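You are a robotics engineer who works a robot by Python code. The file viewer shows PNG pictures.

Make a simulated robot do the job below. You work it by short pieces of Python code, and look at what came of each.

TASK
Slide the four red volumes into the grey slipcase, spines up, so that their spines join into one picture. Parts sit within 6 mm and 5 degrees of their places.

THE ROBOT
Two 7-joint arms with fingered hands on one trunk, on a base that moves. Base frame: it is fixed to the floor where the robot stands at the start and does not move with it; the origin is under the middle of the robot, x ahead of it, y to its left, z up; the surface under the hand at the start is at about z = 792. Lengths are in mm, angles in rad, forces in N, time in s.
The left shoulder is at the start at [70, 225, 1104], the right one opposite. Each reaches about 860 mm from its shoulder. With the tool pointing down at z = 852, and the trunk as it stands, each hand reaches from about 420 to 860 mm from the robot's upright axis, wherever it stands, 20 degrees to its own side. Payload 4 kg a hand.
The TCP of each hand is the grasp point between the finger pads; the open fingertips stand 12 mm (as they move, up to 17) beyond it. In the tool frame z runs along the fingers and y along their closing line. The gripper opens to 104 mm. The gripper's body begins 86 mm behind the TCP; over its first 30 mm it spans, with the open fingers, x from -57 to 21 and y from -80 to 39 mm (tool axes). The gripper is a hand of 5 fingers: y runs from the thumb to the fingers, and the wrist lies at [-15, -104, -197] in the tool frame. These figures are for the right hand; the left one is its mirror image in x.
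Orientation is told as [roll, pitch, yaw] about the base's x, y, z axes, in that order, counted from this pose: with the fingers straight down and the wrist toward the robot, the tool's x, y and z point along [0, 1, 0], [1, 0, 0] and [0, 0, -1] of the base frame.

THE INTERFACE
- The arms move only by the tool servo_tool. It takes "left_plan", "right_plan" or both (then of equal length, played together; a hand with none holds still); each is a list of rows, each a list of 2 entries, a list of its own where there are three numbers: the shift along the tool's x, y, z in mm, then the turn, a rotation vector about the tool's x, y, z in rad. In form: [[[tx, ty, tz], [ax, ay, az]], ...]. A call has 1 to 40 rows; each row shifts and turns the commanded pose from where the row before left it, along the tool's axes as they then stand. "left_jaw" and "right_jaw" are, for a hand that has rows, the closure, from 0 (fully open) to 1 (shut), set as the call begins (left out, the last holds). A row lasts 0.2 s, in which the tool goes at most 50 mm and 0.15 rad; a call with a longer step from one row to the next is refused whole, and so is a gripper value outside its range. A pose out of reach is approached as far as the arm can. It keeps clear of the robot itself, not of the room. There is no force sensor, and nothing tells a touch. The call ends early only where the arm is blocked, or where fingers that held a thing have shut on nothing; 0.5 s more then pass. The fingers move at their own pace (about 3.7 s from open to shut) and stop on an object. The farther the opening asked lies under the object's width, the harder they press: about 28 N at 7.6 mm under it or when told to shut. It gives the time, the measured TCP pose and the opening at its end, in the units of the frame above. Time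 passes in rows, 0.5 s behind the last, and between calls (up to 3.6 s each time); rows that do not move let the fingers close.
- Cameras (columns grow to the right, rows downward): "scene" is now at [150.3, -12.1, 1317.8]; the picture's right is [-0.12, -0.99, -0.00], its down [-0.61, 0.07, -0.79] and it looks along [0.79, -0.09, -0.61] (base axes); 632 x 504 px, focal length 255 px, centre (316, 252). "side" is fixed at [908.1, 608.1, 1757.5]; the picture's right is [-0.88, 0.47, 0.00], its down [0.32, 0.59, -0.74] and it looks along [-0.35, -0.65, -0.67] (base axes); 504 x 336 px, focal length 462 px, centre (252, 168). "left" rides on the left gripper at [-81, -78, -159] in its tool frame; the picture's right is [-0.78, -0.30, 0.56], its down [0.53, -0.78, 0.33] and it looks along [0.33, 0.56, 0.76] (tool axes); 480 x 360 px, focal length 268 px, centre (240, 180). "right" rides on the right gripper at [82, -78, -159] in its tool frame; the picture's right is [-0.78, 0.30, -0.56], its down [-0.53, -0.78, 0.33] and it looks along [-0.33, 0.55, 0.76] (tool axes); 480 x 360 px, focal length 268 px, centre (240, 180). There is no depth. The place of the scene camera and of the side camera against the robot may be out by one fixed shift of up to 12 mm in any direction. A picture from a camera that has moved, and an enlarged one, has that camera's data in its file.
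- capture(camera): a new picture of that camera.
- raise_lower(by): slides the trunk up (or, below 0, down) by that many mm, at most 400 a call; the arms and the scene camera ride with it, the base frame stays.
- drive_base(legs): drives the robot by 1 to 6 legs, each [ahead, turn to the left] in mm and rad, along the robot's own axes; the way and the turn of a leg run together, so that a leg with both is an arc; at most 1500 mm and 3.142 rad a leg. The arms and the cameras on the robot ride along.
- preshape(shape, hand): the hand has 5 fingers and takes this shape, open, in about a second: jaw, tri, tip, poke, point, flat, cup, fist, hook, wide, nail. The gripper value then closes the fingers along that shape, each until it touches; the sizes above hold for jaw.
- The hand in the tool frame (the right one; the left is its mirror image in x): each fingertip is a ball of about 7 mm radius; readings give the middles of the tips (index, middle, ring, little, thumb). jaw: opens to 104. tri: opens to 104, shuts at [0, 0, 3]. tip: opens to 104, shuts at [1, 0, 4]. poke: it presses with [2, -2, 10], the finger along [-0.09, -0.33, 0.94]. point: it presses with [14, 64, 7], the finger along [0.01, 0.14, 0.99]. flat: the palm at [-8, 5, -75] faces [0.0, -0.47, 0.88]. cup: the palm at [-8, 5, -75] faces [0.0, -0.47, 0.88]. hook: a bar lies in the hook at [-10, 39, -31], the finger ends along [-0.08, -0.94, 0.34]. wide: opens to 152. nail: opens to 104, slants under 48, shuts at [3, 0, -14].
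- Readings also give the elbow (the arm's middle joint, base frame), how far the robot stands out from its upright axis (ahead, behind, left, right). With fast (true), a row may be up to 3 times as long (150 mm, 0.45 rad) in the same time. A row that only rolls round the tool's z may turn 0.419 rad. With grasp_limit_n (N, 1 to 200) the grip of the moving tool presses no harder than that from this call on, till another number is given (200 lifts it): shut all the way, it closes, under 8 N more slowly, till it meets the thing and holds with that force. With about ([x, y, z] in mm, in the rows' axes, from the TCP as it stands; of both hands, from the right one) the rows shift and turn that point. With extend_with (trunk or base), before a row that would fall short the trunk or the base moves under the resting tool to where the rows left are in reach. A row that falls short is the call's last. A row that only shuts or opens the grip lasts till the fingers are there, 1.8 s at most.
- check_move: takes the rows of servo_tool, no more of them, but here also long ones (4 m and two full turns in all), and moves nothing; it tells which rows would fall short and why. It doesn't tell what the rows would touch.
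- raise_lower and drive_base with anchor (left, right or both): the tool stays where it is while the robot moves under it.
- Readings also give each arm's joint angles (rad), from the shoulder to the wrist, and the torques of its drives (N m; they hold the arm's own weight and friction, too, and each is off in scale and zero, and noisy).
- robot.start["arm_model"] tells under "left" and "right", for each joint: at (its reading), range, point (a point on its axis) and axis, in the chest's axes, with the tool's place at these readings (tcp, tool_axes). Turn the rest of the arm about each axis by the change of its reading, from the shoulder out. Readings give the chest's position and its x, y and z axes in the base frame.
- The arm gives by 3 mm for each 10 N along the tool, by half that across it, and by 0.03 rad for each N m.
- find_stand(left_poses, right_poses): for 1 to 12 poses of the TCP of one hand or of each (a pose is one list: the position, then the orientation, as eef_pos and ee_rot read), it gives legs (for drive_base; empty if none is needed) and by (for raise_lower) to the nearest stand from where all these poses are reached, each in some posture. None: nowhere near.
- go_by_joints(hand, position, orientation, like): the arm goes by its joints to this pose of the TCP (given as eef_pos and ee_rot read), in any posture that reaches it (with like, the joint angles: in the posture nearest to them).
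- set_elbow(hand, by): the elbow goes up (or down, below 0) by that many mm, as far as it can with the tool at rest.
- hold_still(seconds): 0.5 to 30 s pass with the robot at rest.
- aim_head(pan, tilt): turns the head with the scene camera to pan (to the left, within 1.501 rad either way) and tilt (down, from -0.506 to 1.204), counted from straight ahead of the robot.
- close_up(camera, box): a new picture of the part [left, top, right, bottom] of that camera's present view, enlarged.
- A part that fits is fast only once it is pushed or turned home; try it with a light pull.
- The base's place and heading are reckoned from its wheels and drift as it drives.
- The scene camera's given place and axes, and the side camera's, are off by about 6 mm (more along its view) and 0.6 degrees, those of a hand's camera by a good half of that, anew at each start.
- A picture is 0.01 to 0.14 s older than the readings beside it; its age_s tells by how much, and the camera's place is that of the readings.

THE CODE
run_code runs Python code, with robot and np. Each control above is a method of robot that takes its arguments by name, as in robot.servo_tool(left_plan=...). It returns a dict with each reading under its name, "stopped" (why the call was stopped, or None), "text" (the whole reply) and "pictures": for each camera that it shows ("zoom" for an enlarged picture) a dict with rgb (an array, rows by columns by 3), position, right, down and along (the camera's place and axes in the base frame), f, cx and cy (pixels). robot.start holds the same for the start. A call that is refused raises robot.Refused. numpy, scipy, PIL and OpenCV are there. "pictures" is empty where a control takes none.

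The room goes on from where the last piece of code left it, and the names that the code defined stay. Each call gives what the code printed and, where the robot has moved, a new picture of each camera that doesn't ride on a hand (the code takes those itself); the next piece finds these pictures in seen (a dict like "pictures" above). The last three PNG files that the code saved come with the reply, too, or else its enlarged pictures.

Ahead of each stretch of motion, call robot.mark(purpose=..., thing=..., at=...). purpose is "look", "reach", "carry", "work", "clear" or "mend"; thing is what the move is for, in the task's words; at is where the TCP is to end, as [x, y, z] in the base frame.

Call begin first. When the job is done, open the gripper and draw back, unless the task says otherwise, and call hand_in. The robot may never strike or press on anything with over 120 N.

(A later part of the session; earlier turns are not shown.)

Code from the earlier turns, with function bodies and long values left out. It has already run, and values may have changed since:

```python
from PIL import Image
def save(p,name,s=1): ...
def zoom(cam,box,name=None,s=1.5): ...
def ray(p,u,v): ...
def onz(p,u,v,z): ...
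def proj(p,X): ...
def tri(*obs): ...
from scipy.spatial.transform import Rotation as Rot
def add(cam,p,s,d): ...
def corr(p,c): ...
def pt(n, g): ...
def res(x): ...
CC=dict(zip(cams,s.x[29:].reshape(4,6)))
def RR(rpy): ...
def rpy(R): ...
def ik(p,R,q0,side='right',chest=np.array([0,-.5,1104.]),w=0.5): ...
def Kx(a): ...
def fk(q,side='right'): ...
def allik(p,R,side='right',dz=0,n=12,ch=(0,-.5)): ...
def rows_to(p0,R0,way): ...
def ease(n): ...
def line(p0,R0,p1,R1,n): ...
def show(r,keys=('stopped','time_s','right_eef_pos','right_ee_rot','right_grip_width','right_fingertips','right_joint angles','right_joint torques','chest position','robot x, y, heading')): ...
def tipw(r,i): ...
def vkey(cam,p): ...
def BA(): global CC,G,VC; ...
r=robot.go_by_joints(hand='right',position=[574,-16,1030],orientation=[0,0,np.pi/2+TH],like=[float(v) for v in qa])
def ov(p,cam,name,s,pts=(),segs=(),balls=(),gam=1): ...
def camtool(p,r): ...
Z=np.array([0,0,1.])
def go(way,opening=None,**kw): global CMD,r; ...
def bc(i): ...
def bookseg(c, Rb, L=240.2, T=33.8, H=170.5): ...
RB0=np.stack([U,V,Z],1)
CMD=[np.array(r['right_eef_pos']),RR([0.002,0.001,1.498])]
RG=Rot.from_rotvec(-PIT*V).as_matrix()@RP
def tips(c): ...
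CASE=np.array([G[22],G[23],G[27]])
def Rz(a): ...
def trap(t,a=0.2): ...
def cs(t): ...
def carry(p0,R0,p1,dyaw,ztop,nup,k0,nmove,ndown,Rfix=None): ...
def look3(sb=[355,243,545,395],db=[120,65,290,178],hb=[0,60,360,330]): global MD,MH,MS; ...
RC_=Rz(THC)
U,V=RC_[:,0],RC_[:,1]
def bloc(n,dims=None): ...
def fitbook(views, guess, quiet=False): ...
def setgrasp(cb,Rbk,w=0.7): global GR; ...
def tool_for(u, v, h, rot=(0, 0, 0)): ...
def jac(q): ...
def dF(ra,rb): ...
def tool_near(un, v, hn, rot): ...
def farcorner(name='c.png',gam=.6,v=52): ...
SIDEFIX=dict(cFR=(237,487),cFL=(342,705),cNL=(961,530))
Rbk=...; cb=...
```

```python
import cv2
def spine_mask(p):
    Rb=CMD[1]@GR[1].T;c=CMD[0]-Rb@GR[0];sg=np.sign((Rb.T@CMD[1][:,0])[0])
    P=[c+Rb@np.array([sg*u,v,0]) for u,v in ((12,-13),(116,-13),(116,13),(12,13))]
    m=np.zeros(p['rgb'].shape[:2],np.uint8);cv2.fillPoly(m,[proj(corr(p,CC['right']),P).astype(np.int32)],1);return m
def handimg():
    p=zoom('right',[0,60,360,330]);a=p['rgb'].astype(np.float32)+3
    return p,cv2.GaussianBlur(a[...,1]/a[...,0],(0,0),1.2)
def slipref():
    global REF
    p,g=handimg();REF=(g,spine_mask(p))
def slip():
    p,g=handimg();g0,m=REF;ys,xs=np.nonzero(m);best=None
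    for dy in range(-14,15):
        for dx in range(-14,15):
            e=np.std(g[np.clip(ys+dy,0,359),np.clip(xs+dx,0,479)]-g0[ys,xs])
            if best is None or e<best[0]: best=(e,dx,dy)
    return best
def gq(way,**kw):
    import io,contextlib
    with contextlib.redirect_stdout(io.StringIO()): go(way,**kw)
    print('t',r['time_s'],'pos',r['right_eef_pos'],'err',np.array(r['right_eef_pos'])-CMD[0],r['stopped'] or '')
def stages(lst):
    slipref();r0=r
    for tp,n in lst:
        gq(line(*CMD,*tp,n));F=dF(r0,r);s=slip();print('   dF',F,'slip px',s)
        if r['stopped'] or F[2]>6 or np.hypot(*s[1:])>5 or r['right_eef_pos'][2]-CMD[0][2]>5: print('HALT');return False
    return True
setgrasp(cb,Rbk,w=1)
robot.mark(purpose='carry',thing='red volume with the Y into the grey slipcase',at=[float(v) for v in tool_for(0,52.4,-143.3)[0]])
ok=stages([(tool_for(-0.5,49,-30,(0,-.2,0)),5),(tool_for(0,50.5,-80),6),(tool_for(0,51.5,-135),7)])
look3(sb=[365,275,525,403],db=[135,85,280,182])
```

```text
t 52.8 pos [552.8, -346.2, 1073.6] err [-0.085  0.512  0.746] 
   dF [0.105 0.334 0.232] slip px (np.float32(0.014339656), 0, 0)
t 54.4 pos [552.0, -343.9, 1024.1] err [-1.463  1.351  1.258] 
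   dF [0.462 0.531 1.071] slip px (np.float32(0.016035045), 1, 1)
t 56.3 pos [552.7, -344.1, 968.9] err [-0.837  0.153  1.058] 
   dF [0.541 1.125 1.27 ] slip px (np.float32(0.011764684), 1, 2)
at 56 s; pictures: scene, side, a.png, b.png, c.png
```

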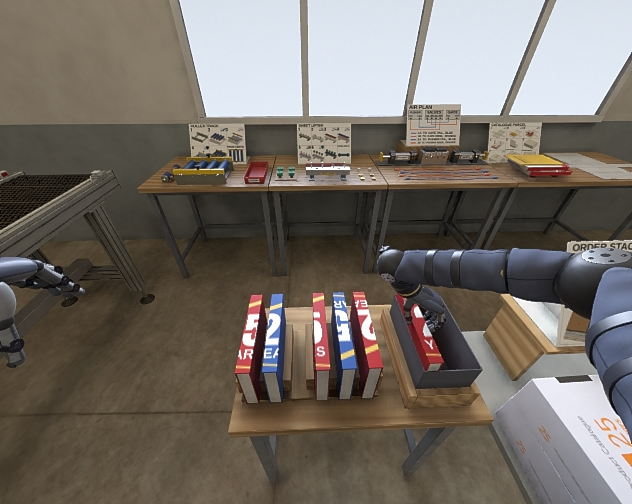

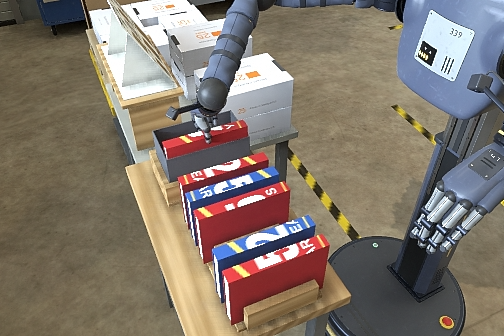

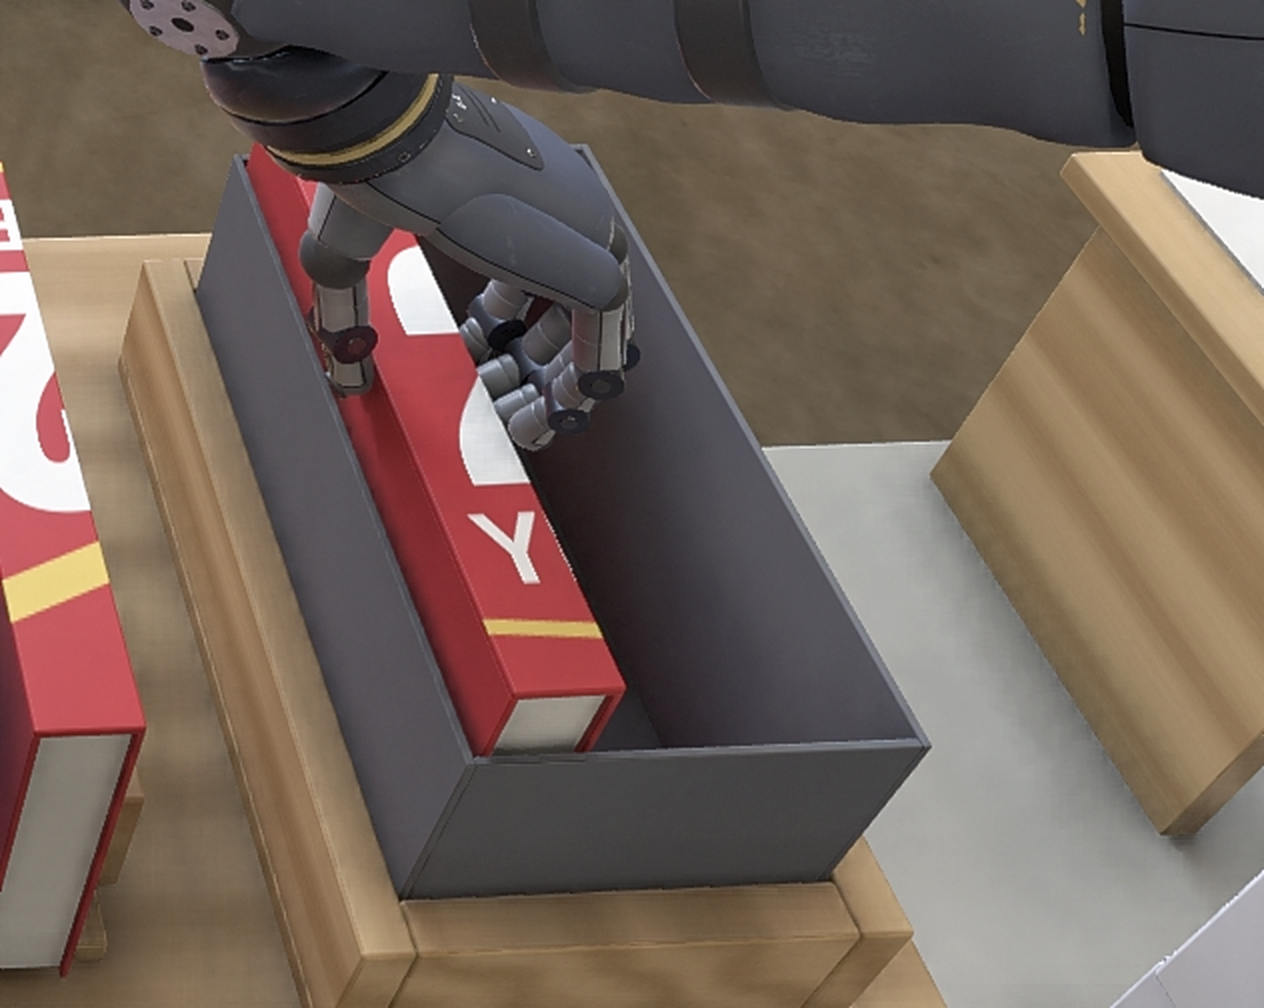

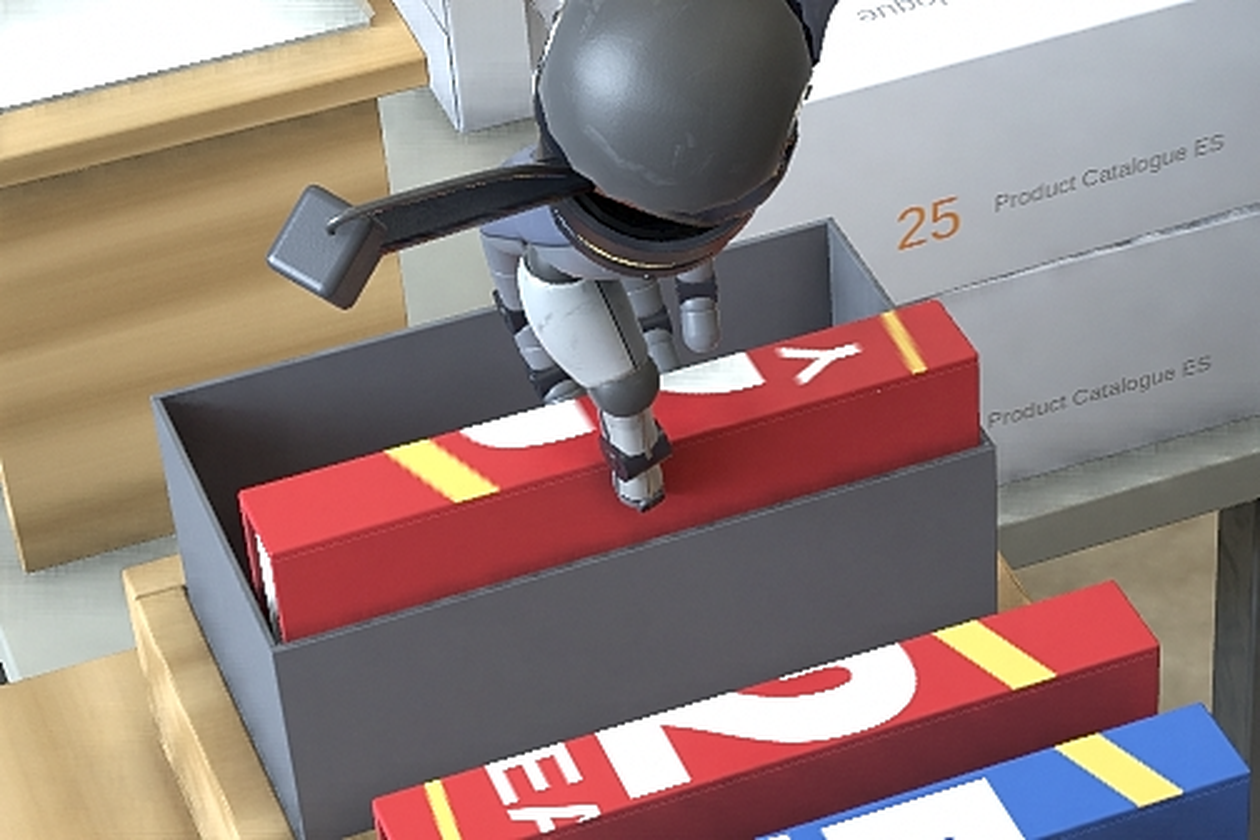

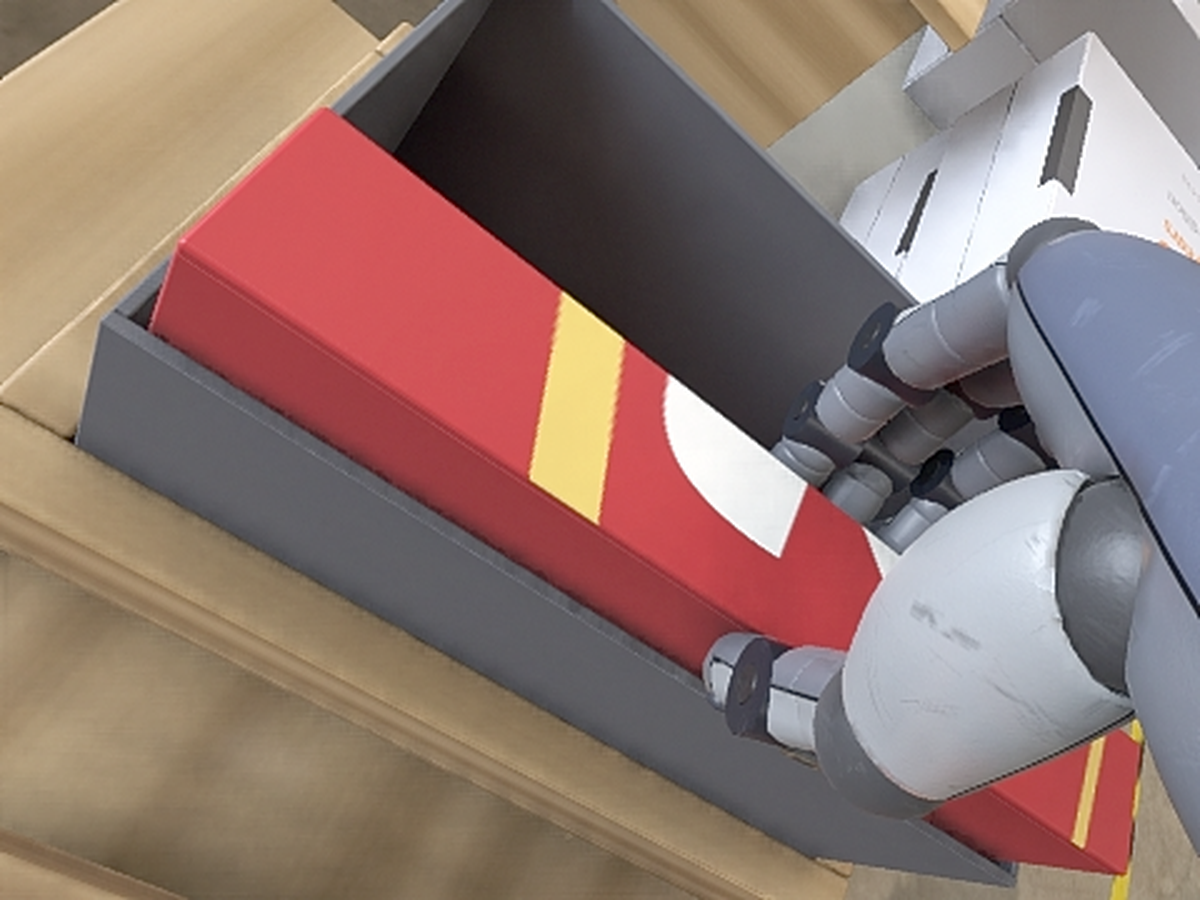

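```python
SIDEFIX2=dict(cFR=(150,397),cFL=(274,651),cNL=(996,447),cNR=(832,218))
cb,Rbk=fitbook([('scene',MS,2,dict(NL=(513,694),NR=(626,690),cFL=(233,156),cNL=(468,766),cNR=(932,746),cFR=(586,145),b6NR=(146,727))),
('side',MD,2.5,dict(FR=(238,494),FL=(273,556),NR=(938,298),NL=(979,352),**SIDEFIX2)),
('right',MH,2.5,dict(FR=(326,105),FL=(179,240),NL=(1126,877),NR=(1140,745),cFL=(101,321),cNL=(1011,887)))],[0,50,35])
ra=r
a=tool_for(0,54,-138,(0.4,0,0));b=tool_for(0,54,-147,(0.3,0,0))
gq(line(*CMD,*a,3)+line(*a,*b,4));print(dF(ra,r),slip())
look3(sb=[365,275,525,403],db=[135,85,280,182])
```

```text
rms 0.74 max 2.41 top centre [-1.133 50.309 35.174] [0.143 0.255 0.354] rot deg [0.41  0.437 0.19 ] [0.558 0.148 0.117] dims [240.585  33.857 170.623]
FLb [ 117.8   68.9 -136.2]
FRb [ 117.9   35.  -136.5]
NLb [-122.8   68.1 -134.4]
NRb [-122.7   34.2 -134.6]
FL [119.1  67.6  34.4]
FR [119.2  33.8  34.1]
NL [-121.5   66.8   36.2]
NR [-121.4   33.    36. ]
t 57.9 pos [552.4, -341.9, 959.2] err [-1.325 -0.187  3.363] 
[-0.43  -2.678  4.843] (np.float32(0.008220863), 2, 1)
at 58 s; pictures: scene, side, a.png, b.png, c.png
```

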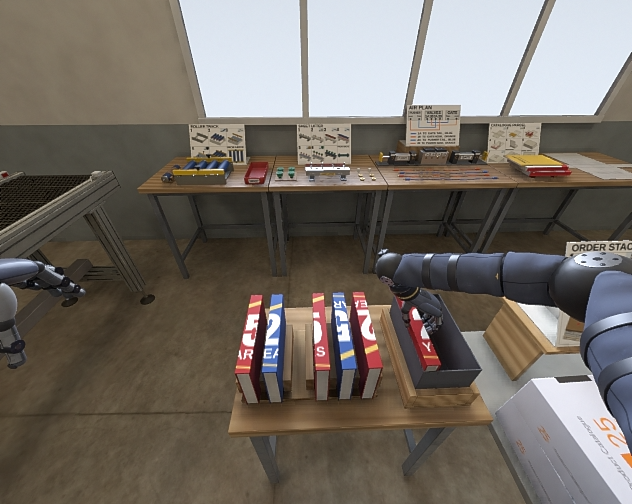

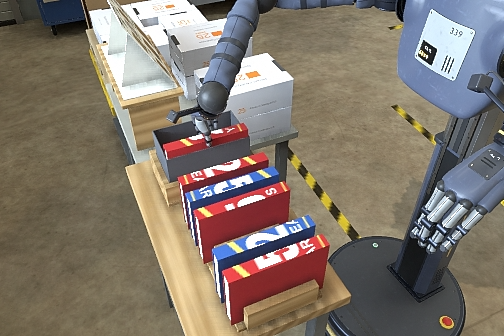

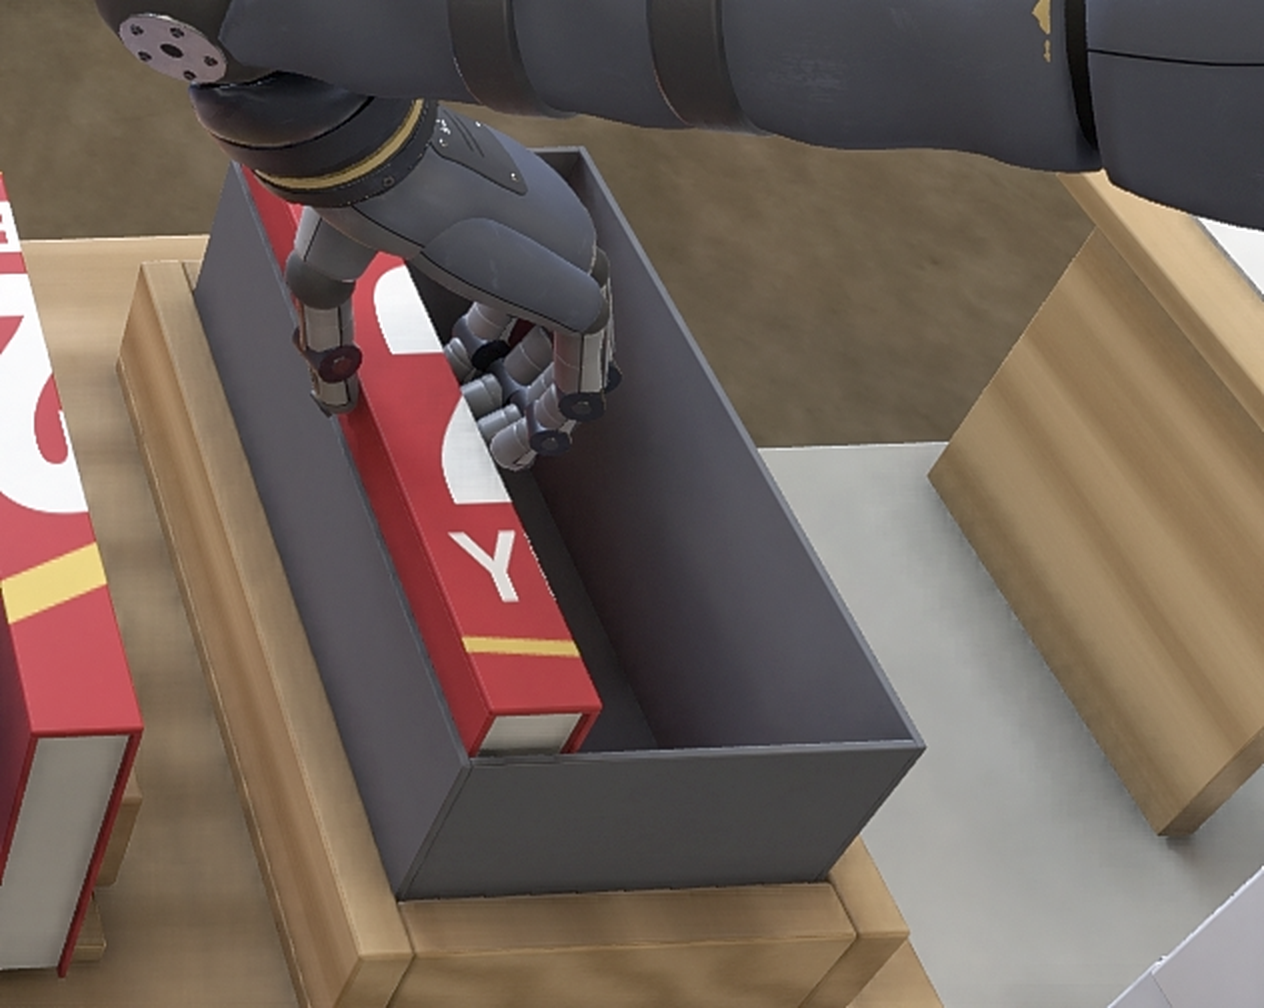

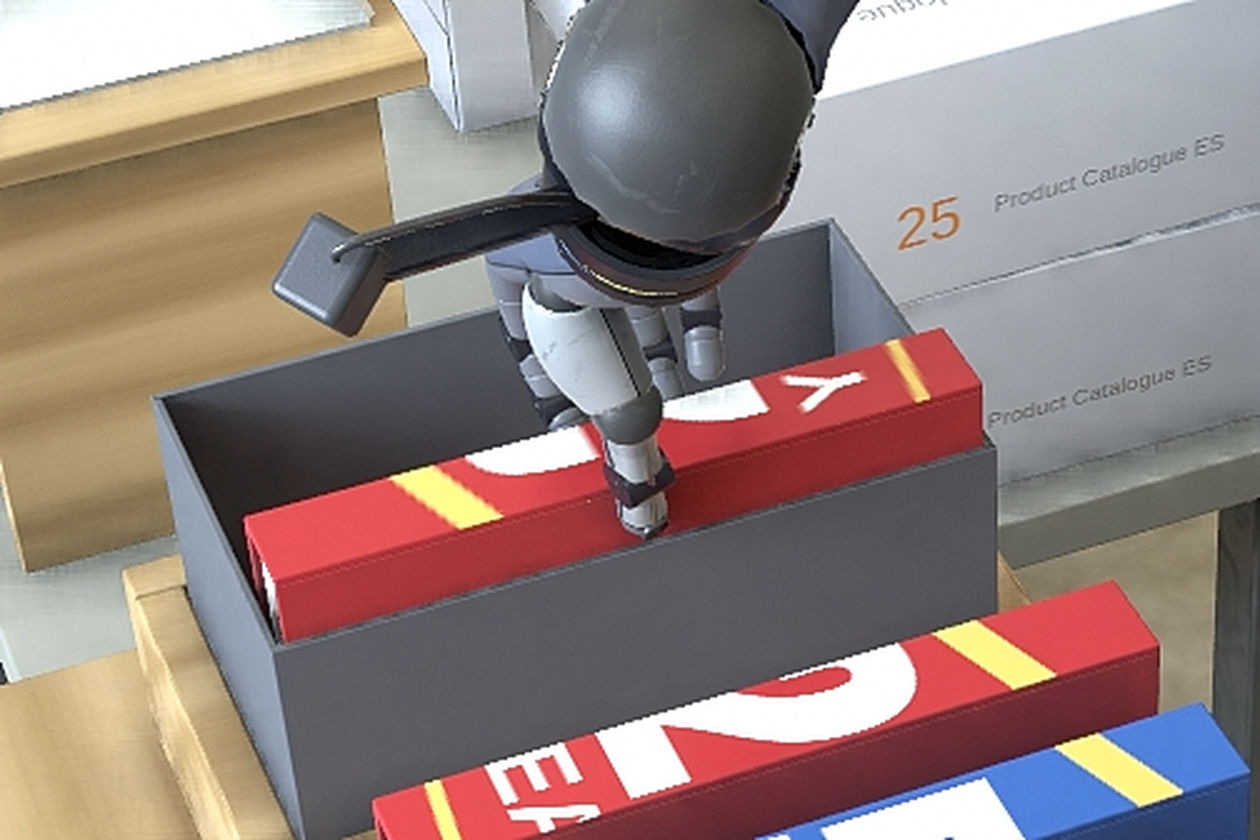

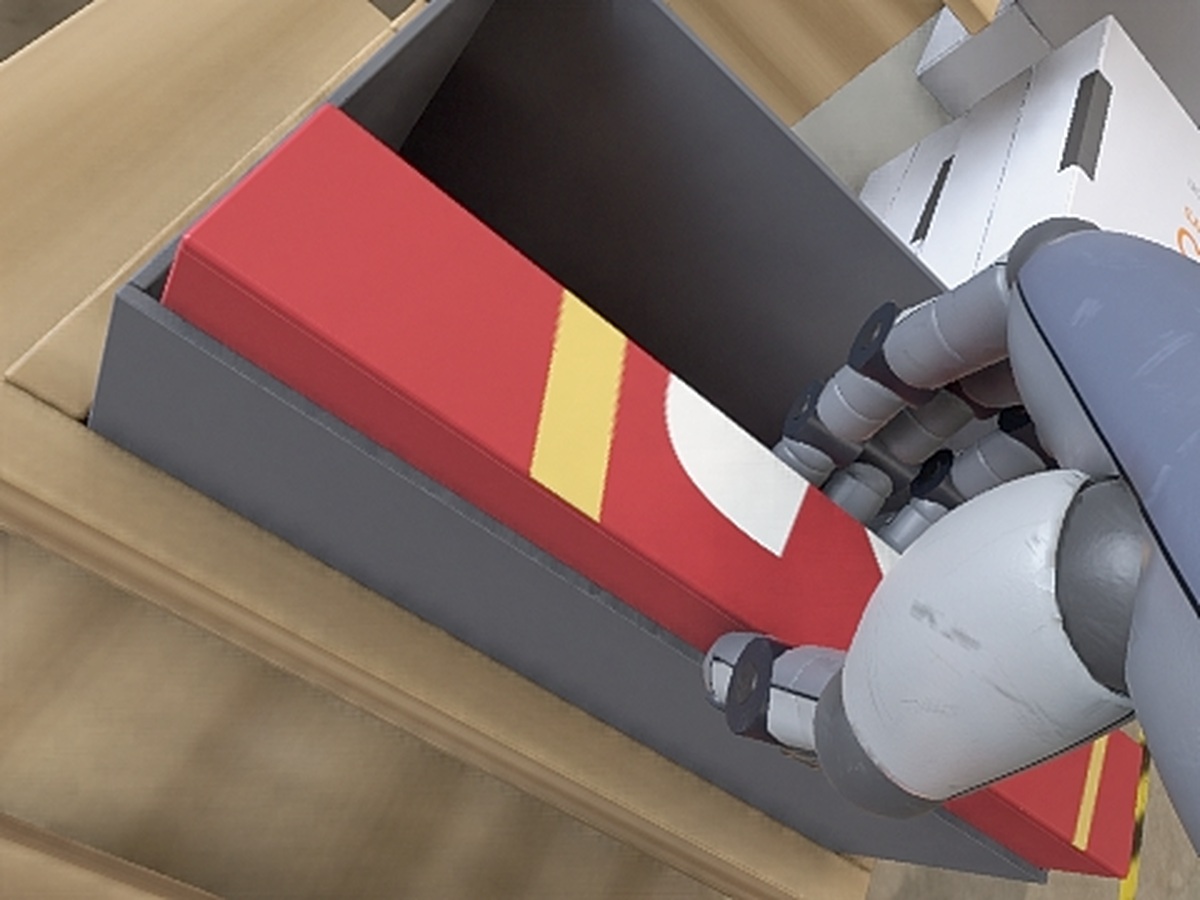

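```python
robot.mark(purpose='clear',thing='red volume with the Y',at=[float(v) for v in CMD[0]+45*Z])
p=CMD[0]+2*Z-1.3*V;R=CMD[1]
gq([(CMD[0],R),(p,R),(p,R)],opening=44)
print(r['right_grip_width'],r['right_fingertips'])
def slerp_yaw(R0,R1,dyaw,s):
    rv=Rot.from_matrix(R1@(Rz(dyaw)@R0).T).as_rotvec()
    return Rot.from_rotvec(rv*s).as_matrix()@Rz(dyaw*s)@R0
t6=bc(6)-2*U-3*V-10*Z;h6=t6+30*Z
rvfix=Rot.from_matrix(RG@(Rz(np.pi)@CMD[1]).T).as_rotvec()
way=carry(CMD[0],CMD[1],h6,np.pi,1015,5,3,26,6,Rfix=rvfix)
c=robot.check_move(right_plan=rows_to(*CMD,way));print(c['text'][:100],rvfix)
if c['text'].startswith('every') and r['right_grip_width']>38:
    robot.mark(purpose='reach',thing='red volume with EA (second of the picture)',at=[float(v) for v in t6])
    go(way);tips(bc(6))
    MS=zoom('scene',[330,260,500,396]);ov(MS,'scene','a.png',2,gam=.8)
    MD=zoom('side',[135,85,280,182]);ov(MD,'side','b.png',2.5)
    MH=zoom('right',[0,60,360,330]);ov(MH,'right','c.png',2.5,gam=.75,segs=bookseg(bc(6),RB0))
```

```text
t 60.3 pos [553.0, -342.2, 958.9] err [-0.629  0.81   1.063] 
45.3 [[5.8, 29.1, 3.8], [-11.5, 29.3, 3.8], [-28.3, 30.3, 0.2], [-41.6, 32.4, -12.4], [0.0, -30.0, 2.4]]
every row is in reach
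right fingertips at the last pose, as now bent (base frame): [[555.0, -177.0,  [ 0.012  0.002 -0.036]
stopped None
time_s 66.6
right_eef_pos [558.4, -206.4, 984.6]
right_ee_rot [-0.105, 0.0, 1.498]
right_grip_width 45.3
right_fingertips [[5.8, 29.1, 3.8], [-11.5, 29.3, 3.8], [-28.3, 30.3, 0.2], [-41.6, 32.4, -12.4], [0.0, -30.0, 2.4]]
right_joint angles [1.433, 0.852, -1.836, 1.45, 2.142, -0.784, -1.269]
right_joint torques [20.5, 0.65, 6.08, 0.36, 0.26, 0.25, -0.01]
chest position [1.5, -1.4, 1333.1]
robot x, y, heading [0.1, -0.9, -0.003]
err [-0.109  0.737  1.392] [-0.02  -0.279  0.704]
0 -7.6 26.8 17.0
1 9.6 27.0 18.8
2 26.0 28.1 24.2
3 37.9 30.2 38.1
4 -1.9 -32.3 19.0
at 67 s; pictures: scene, side, a.png, b.png, c.png
```

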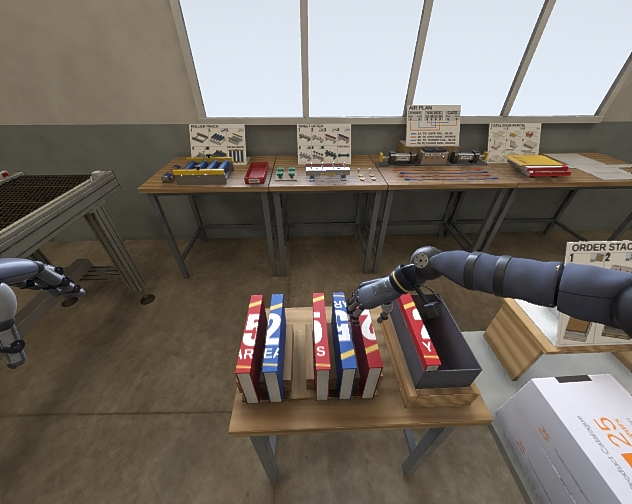

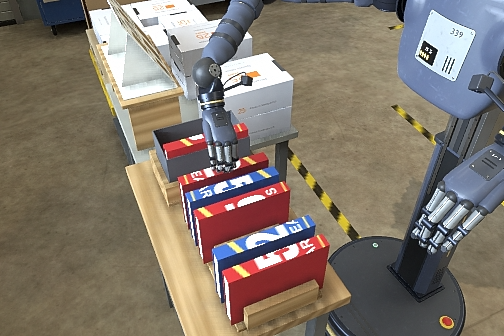

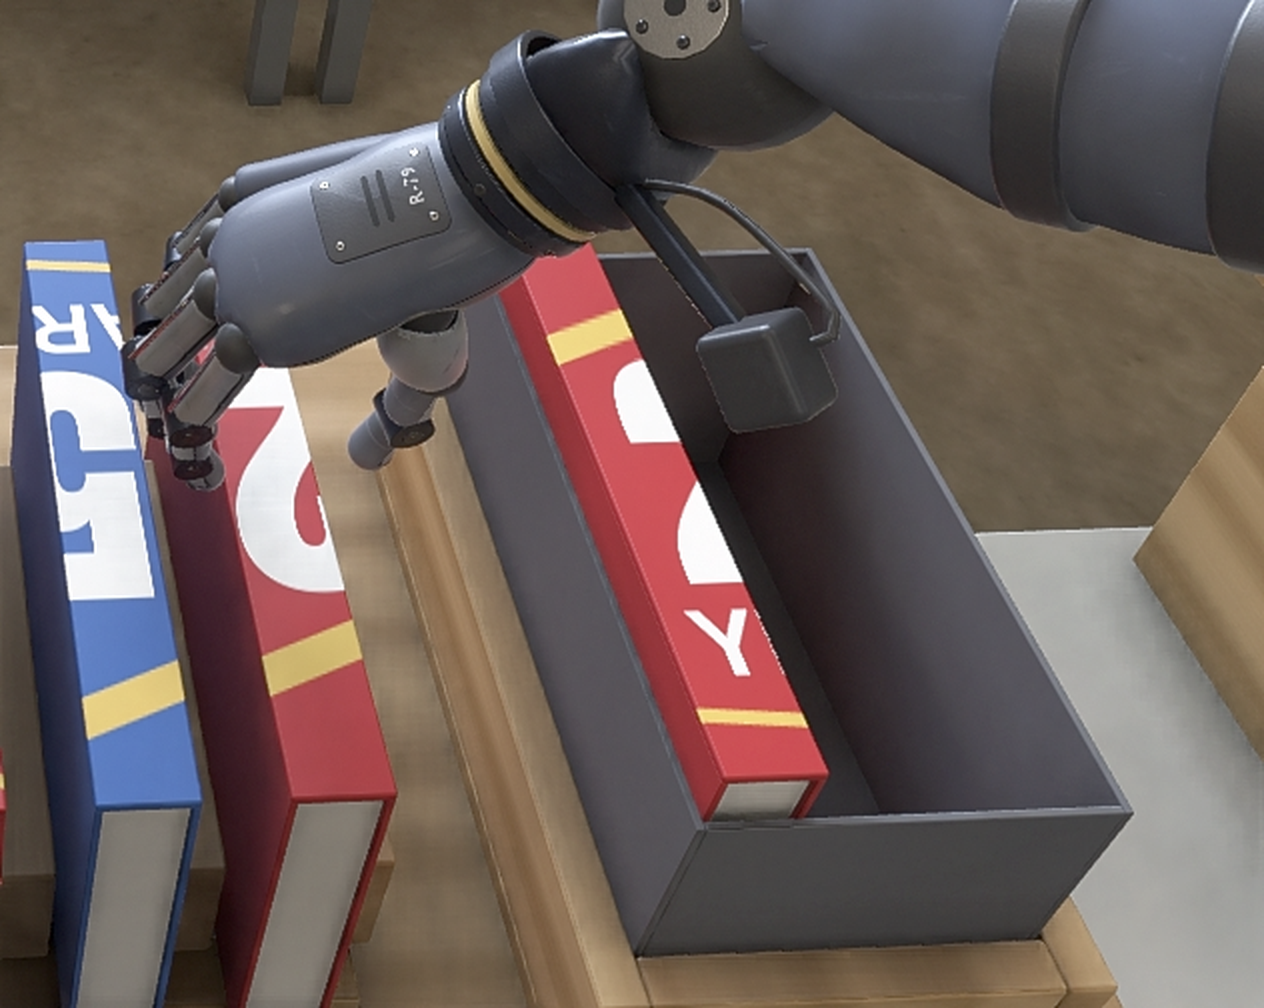

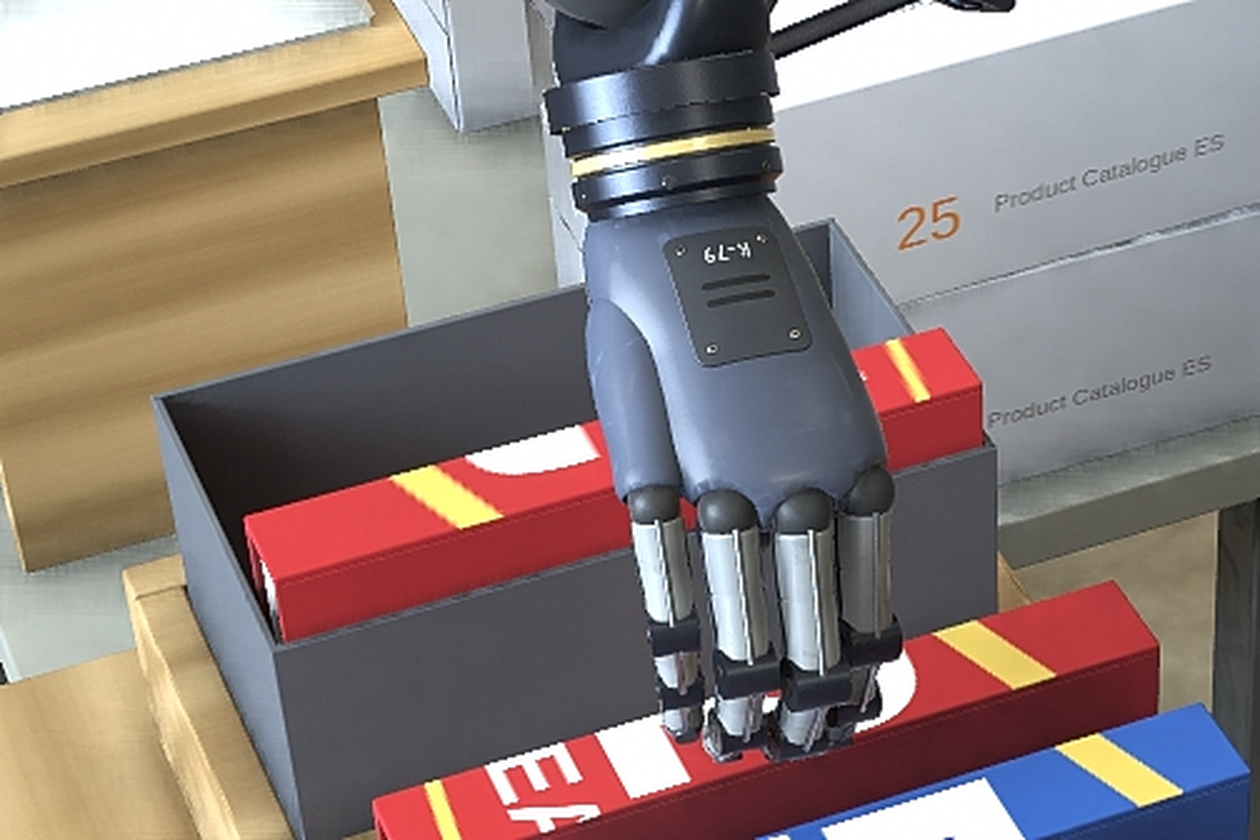

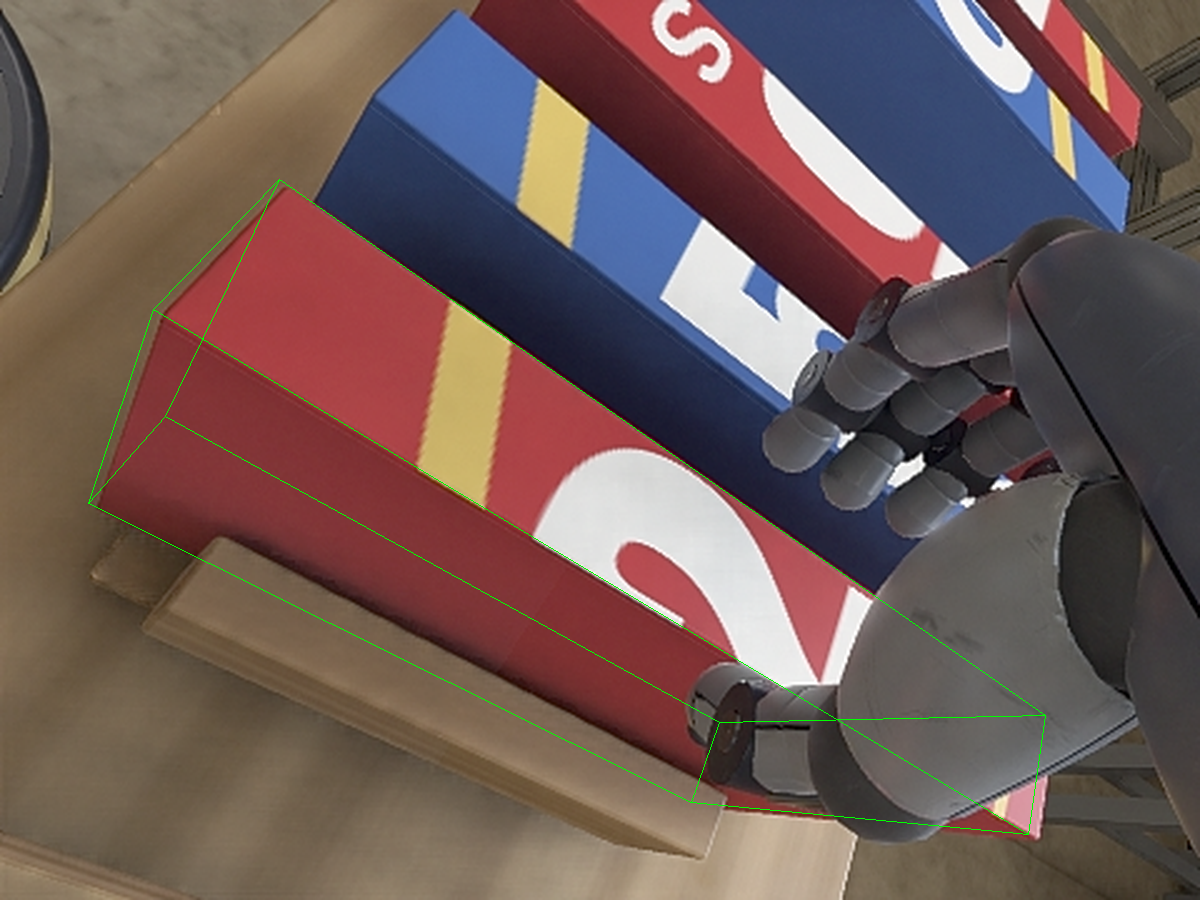

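```python
c1,R1b=fitbook([('scene',MS,2,dict(NL=(722,779),NR=(828,775),cNL=(700,831),cNR=(1134,813),cFR=(811,248),b6NR=(397,795),b6NL=(294,799))),
('side',MD,2.5,dict(FR=(243,518),FL=(277,581),NR=(942,326),NL=(983,382),cFR=(150,397),cFL=(274,652),cNL=(997,448),cNR=(833,218)))],[0,50,30],quiet=True)
def grasp(i,du=-1,bias=-3.5,dz=-10):
    t=bc(i)+du*U+bias*V+dz*Z;r0=r
    gq(line(*CMD,t,RG,5),opening=39.5);F=dF(r0,r);print(F,r['right_grip_width']);tips(bc(i))
    if r['right_eef_pos'][2]-t[2]>2.5 or F[2]>6: print('HALT');return False
    gq([(bc(i)+du*U-0.3*V+(dz-0.5)*Z,RG)]*7,opening=0);tips(bc(i));print(r['right_grip_width']);return True
ok=grasp(6)
MH=zoom('right',[0,60,360,330]);ov(MH,'right','c.png',2.5,gam=.75,segs=bookseg(bc(6),RB0))
```

```text
rms 0.89 max 2.79 top centre [-0.858 54.133 26.898] [0.256 0.931 0.818] rot deg [ 0.302 -0.127  0.263] [0.867 0.369 0.43 ] dims [240.553  34.056 170.623]
t 68.1 pos [559.2, -206.8, 954.0] err [-0.269  0.91   0.792] 
[ 0.417 -0.439  1.373] 38.8
0 -6.6 24.3 -14.5
1 9.4 24.6 -12.5
2 26.2 25.8 -5.8
3 39.0 27.1 8.9
4 -1.1 -30.4 -12.4
t 69.6 pos [558.4, -204.6, 954.7] err [-1.305 -0.081  1.992] 
0 -8.0 22.7 -13.0
1 8.6 21.3 -11.7
2 24.1 22.5 -5.7
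3 38.9 19.6 8.6
4 -2.0 -21.3 -11.4
25.5
at 70 s; pictures: scene, side, c.png
```

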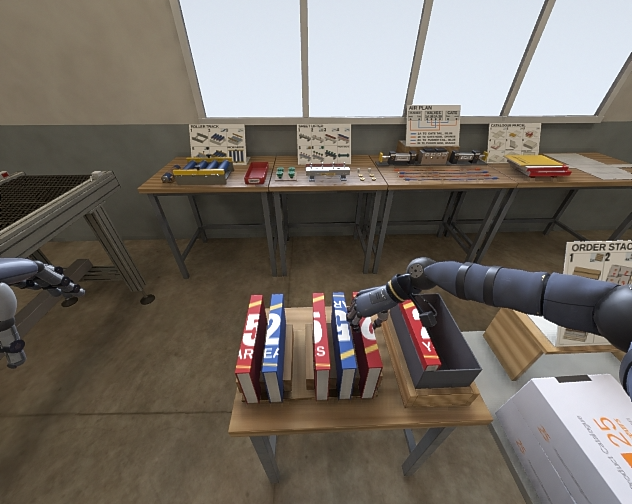

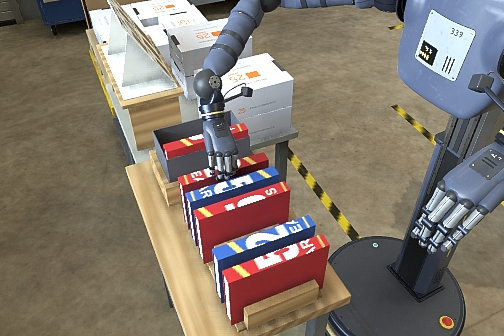

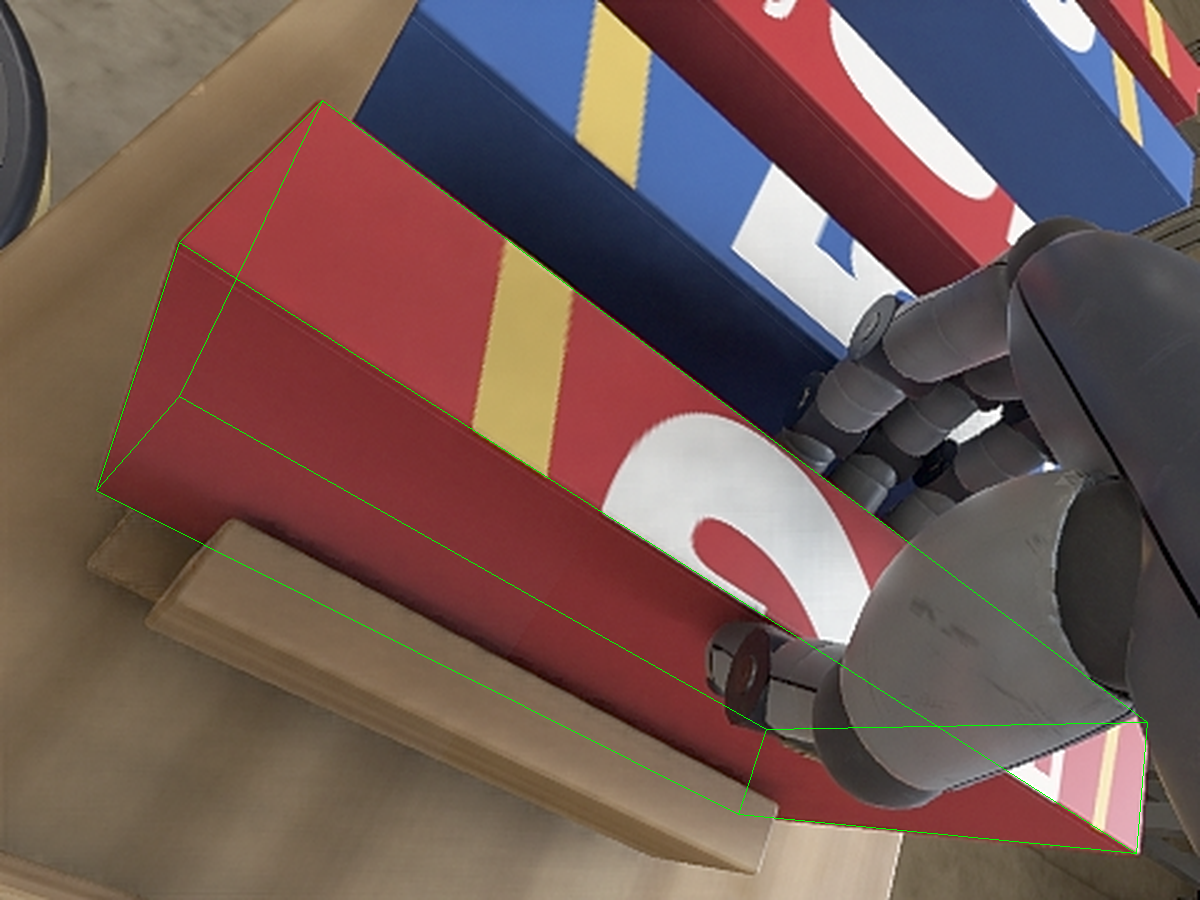

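```python
def carry2(p0,R0,p1,R1,dyaw,ztop,nup,k0,nmove,ndown,extra):
    N=k0+nmove+extra;way=[];rv=Rot.from_matrix(R1@(Rz(dyaw)@R0).T).as_rotvec()
    for k in range(1,N+1):
        z=p0[2]+(ztop-p0[2])*cs(k/nup)+(p1[2]-ztop)*cs((k-(N-ndown))/ndown)
        s=float(trap((k-k0)/nmove,0.17 if abs(dyaw)>1 else 0.4));p=p0+(p1-p0)*s;p[2]=z
        way.append((p,Rot.from_rotvec(rv*s**2).as_matrix()@Rz(dyaw*s)@R0))
    return way
def takeweight(i):
    setgrasp(bc(i),RB0,w=0.5);slipref();r0=r
    gq(line(*CMD,CMD[0]+11*Z,CMD[1],5));F=dF(r0,r);s=slip();print('dF',F,'slip',s,r['right_grip_width'])
    return (not r['stopped']) and F[2]<-8 and np.hypot(*s[1:])<9
robot.mark(purpose='carry',thing='red volume with EA into the grey slipcase',at=[550,-376,980])
if takeweight(6):
    GR=(Rz(np.pi)@GR[0],Rz(np.pi)@GR[1])
    p1,R1=tool_near(-114,9,7,(0,-4,1.2))
    way=carry2(*CMD,p1,R1,-np.pi,1153,10,9,26,5,4)
    c=robot.check_move(right_plan=rows_to(*CMD,way));print(c['text'][:200])
    if c['text'].startswith('every'):
        go(way);look3()
```

```text
t 71.7 pos [558.7, -202.0, 964.3] err [-1.005  2.519  0.592] 
dF [  0.161   2.38  -10.266] slip (np.float32(0.025617886), -2, -2) 25.2
every row is in reach
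right fingertips at the last pose, as now bent (base frame): [[549.0, -403.0, 1114.0], [531.0, -402.0, 1115.0], [515.0, -402.0, 1119.0], [500.0, -399.0, 1133.0], [545.0, -361.0, 
stopped None
time_s 80.4
right_eef_pos [543.7, -381.5, 1118.0]
right_ee_rot [-0.035, -0.002, -1.622]
right_grip_width 25.7
right_fingertips [[5.0, 21.7, 4.6], [-10.7, 21.7, 3.7], [-27.2, 21.7, 1.0], [-42.9, 19.9, -12.7], [0.9, -20.9, 3.9]]
right_joint angles [1.864, 0.829, -2.046, 1.611, 1.319, -1.789, 2.33]
right_joint torques [26.11, -2.14, 7.08, -2.23, -1.06, -1.38, 0.05]
chest position [1.9, -1.2, 1333.0]
robot x, y, heading [0.1, -0.9, -0.003]
err [0.14  0.835 0.572] [-1.263  0.154  1.732]
at 80 s; pictures: scene, side, a.png, b.png, c.png
```

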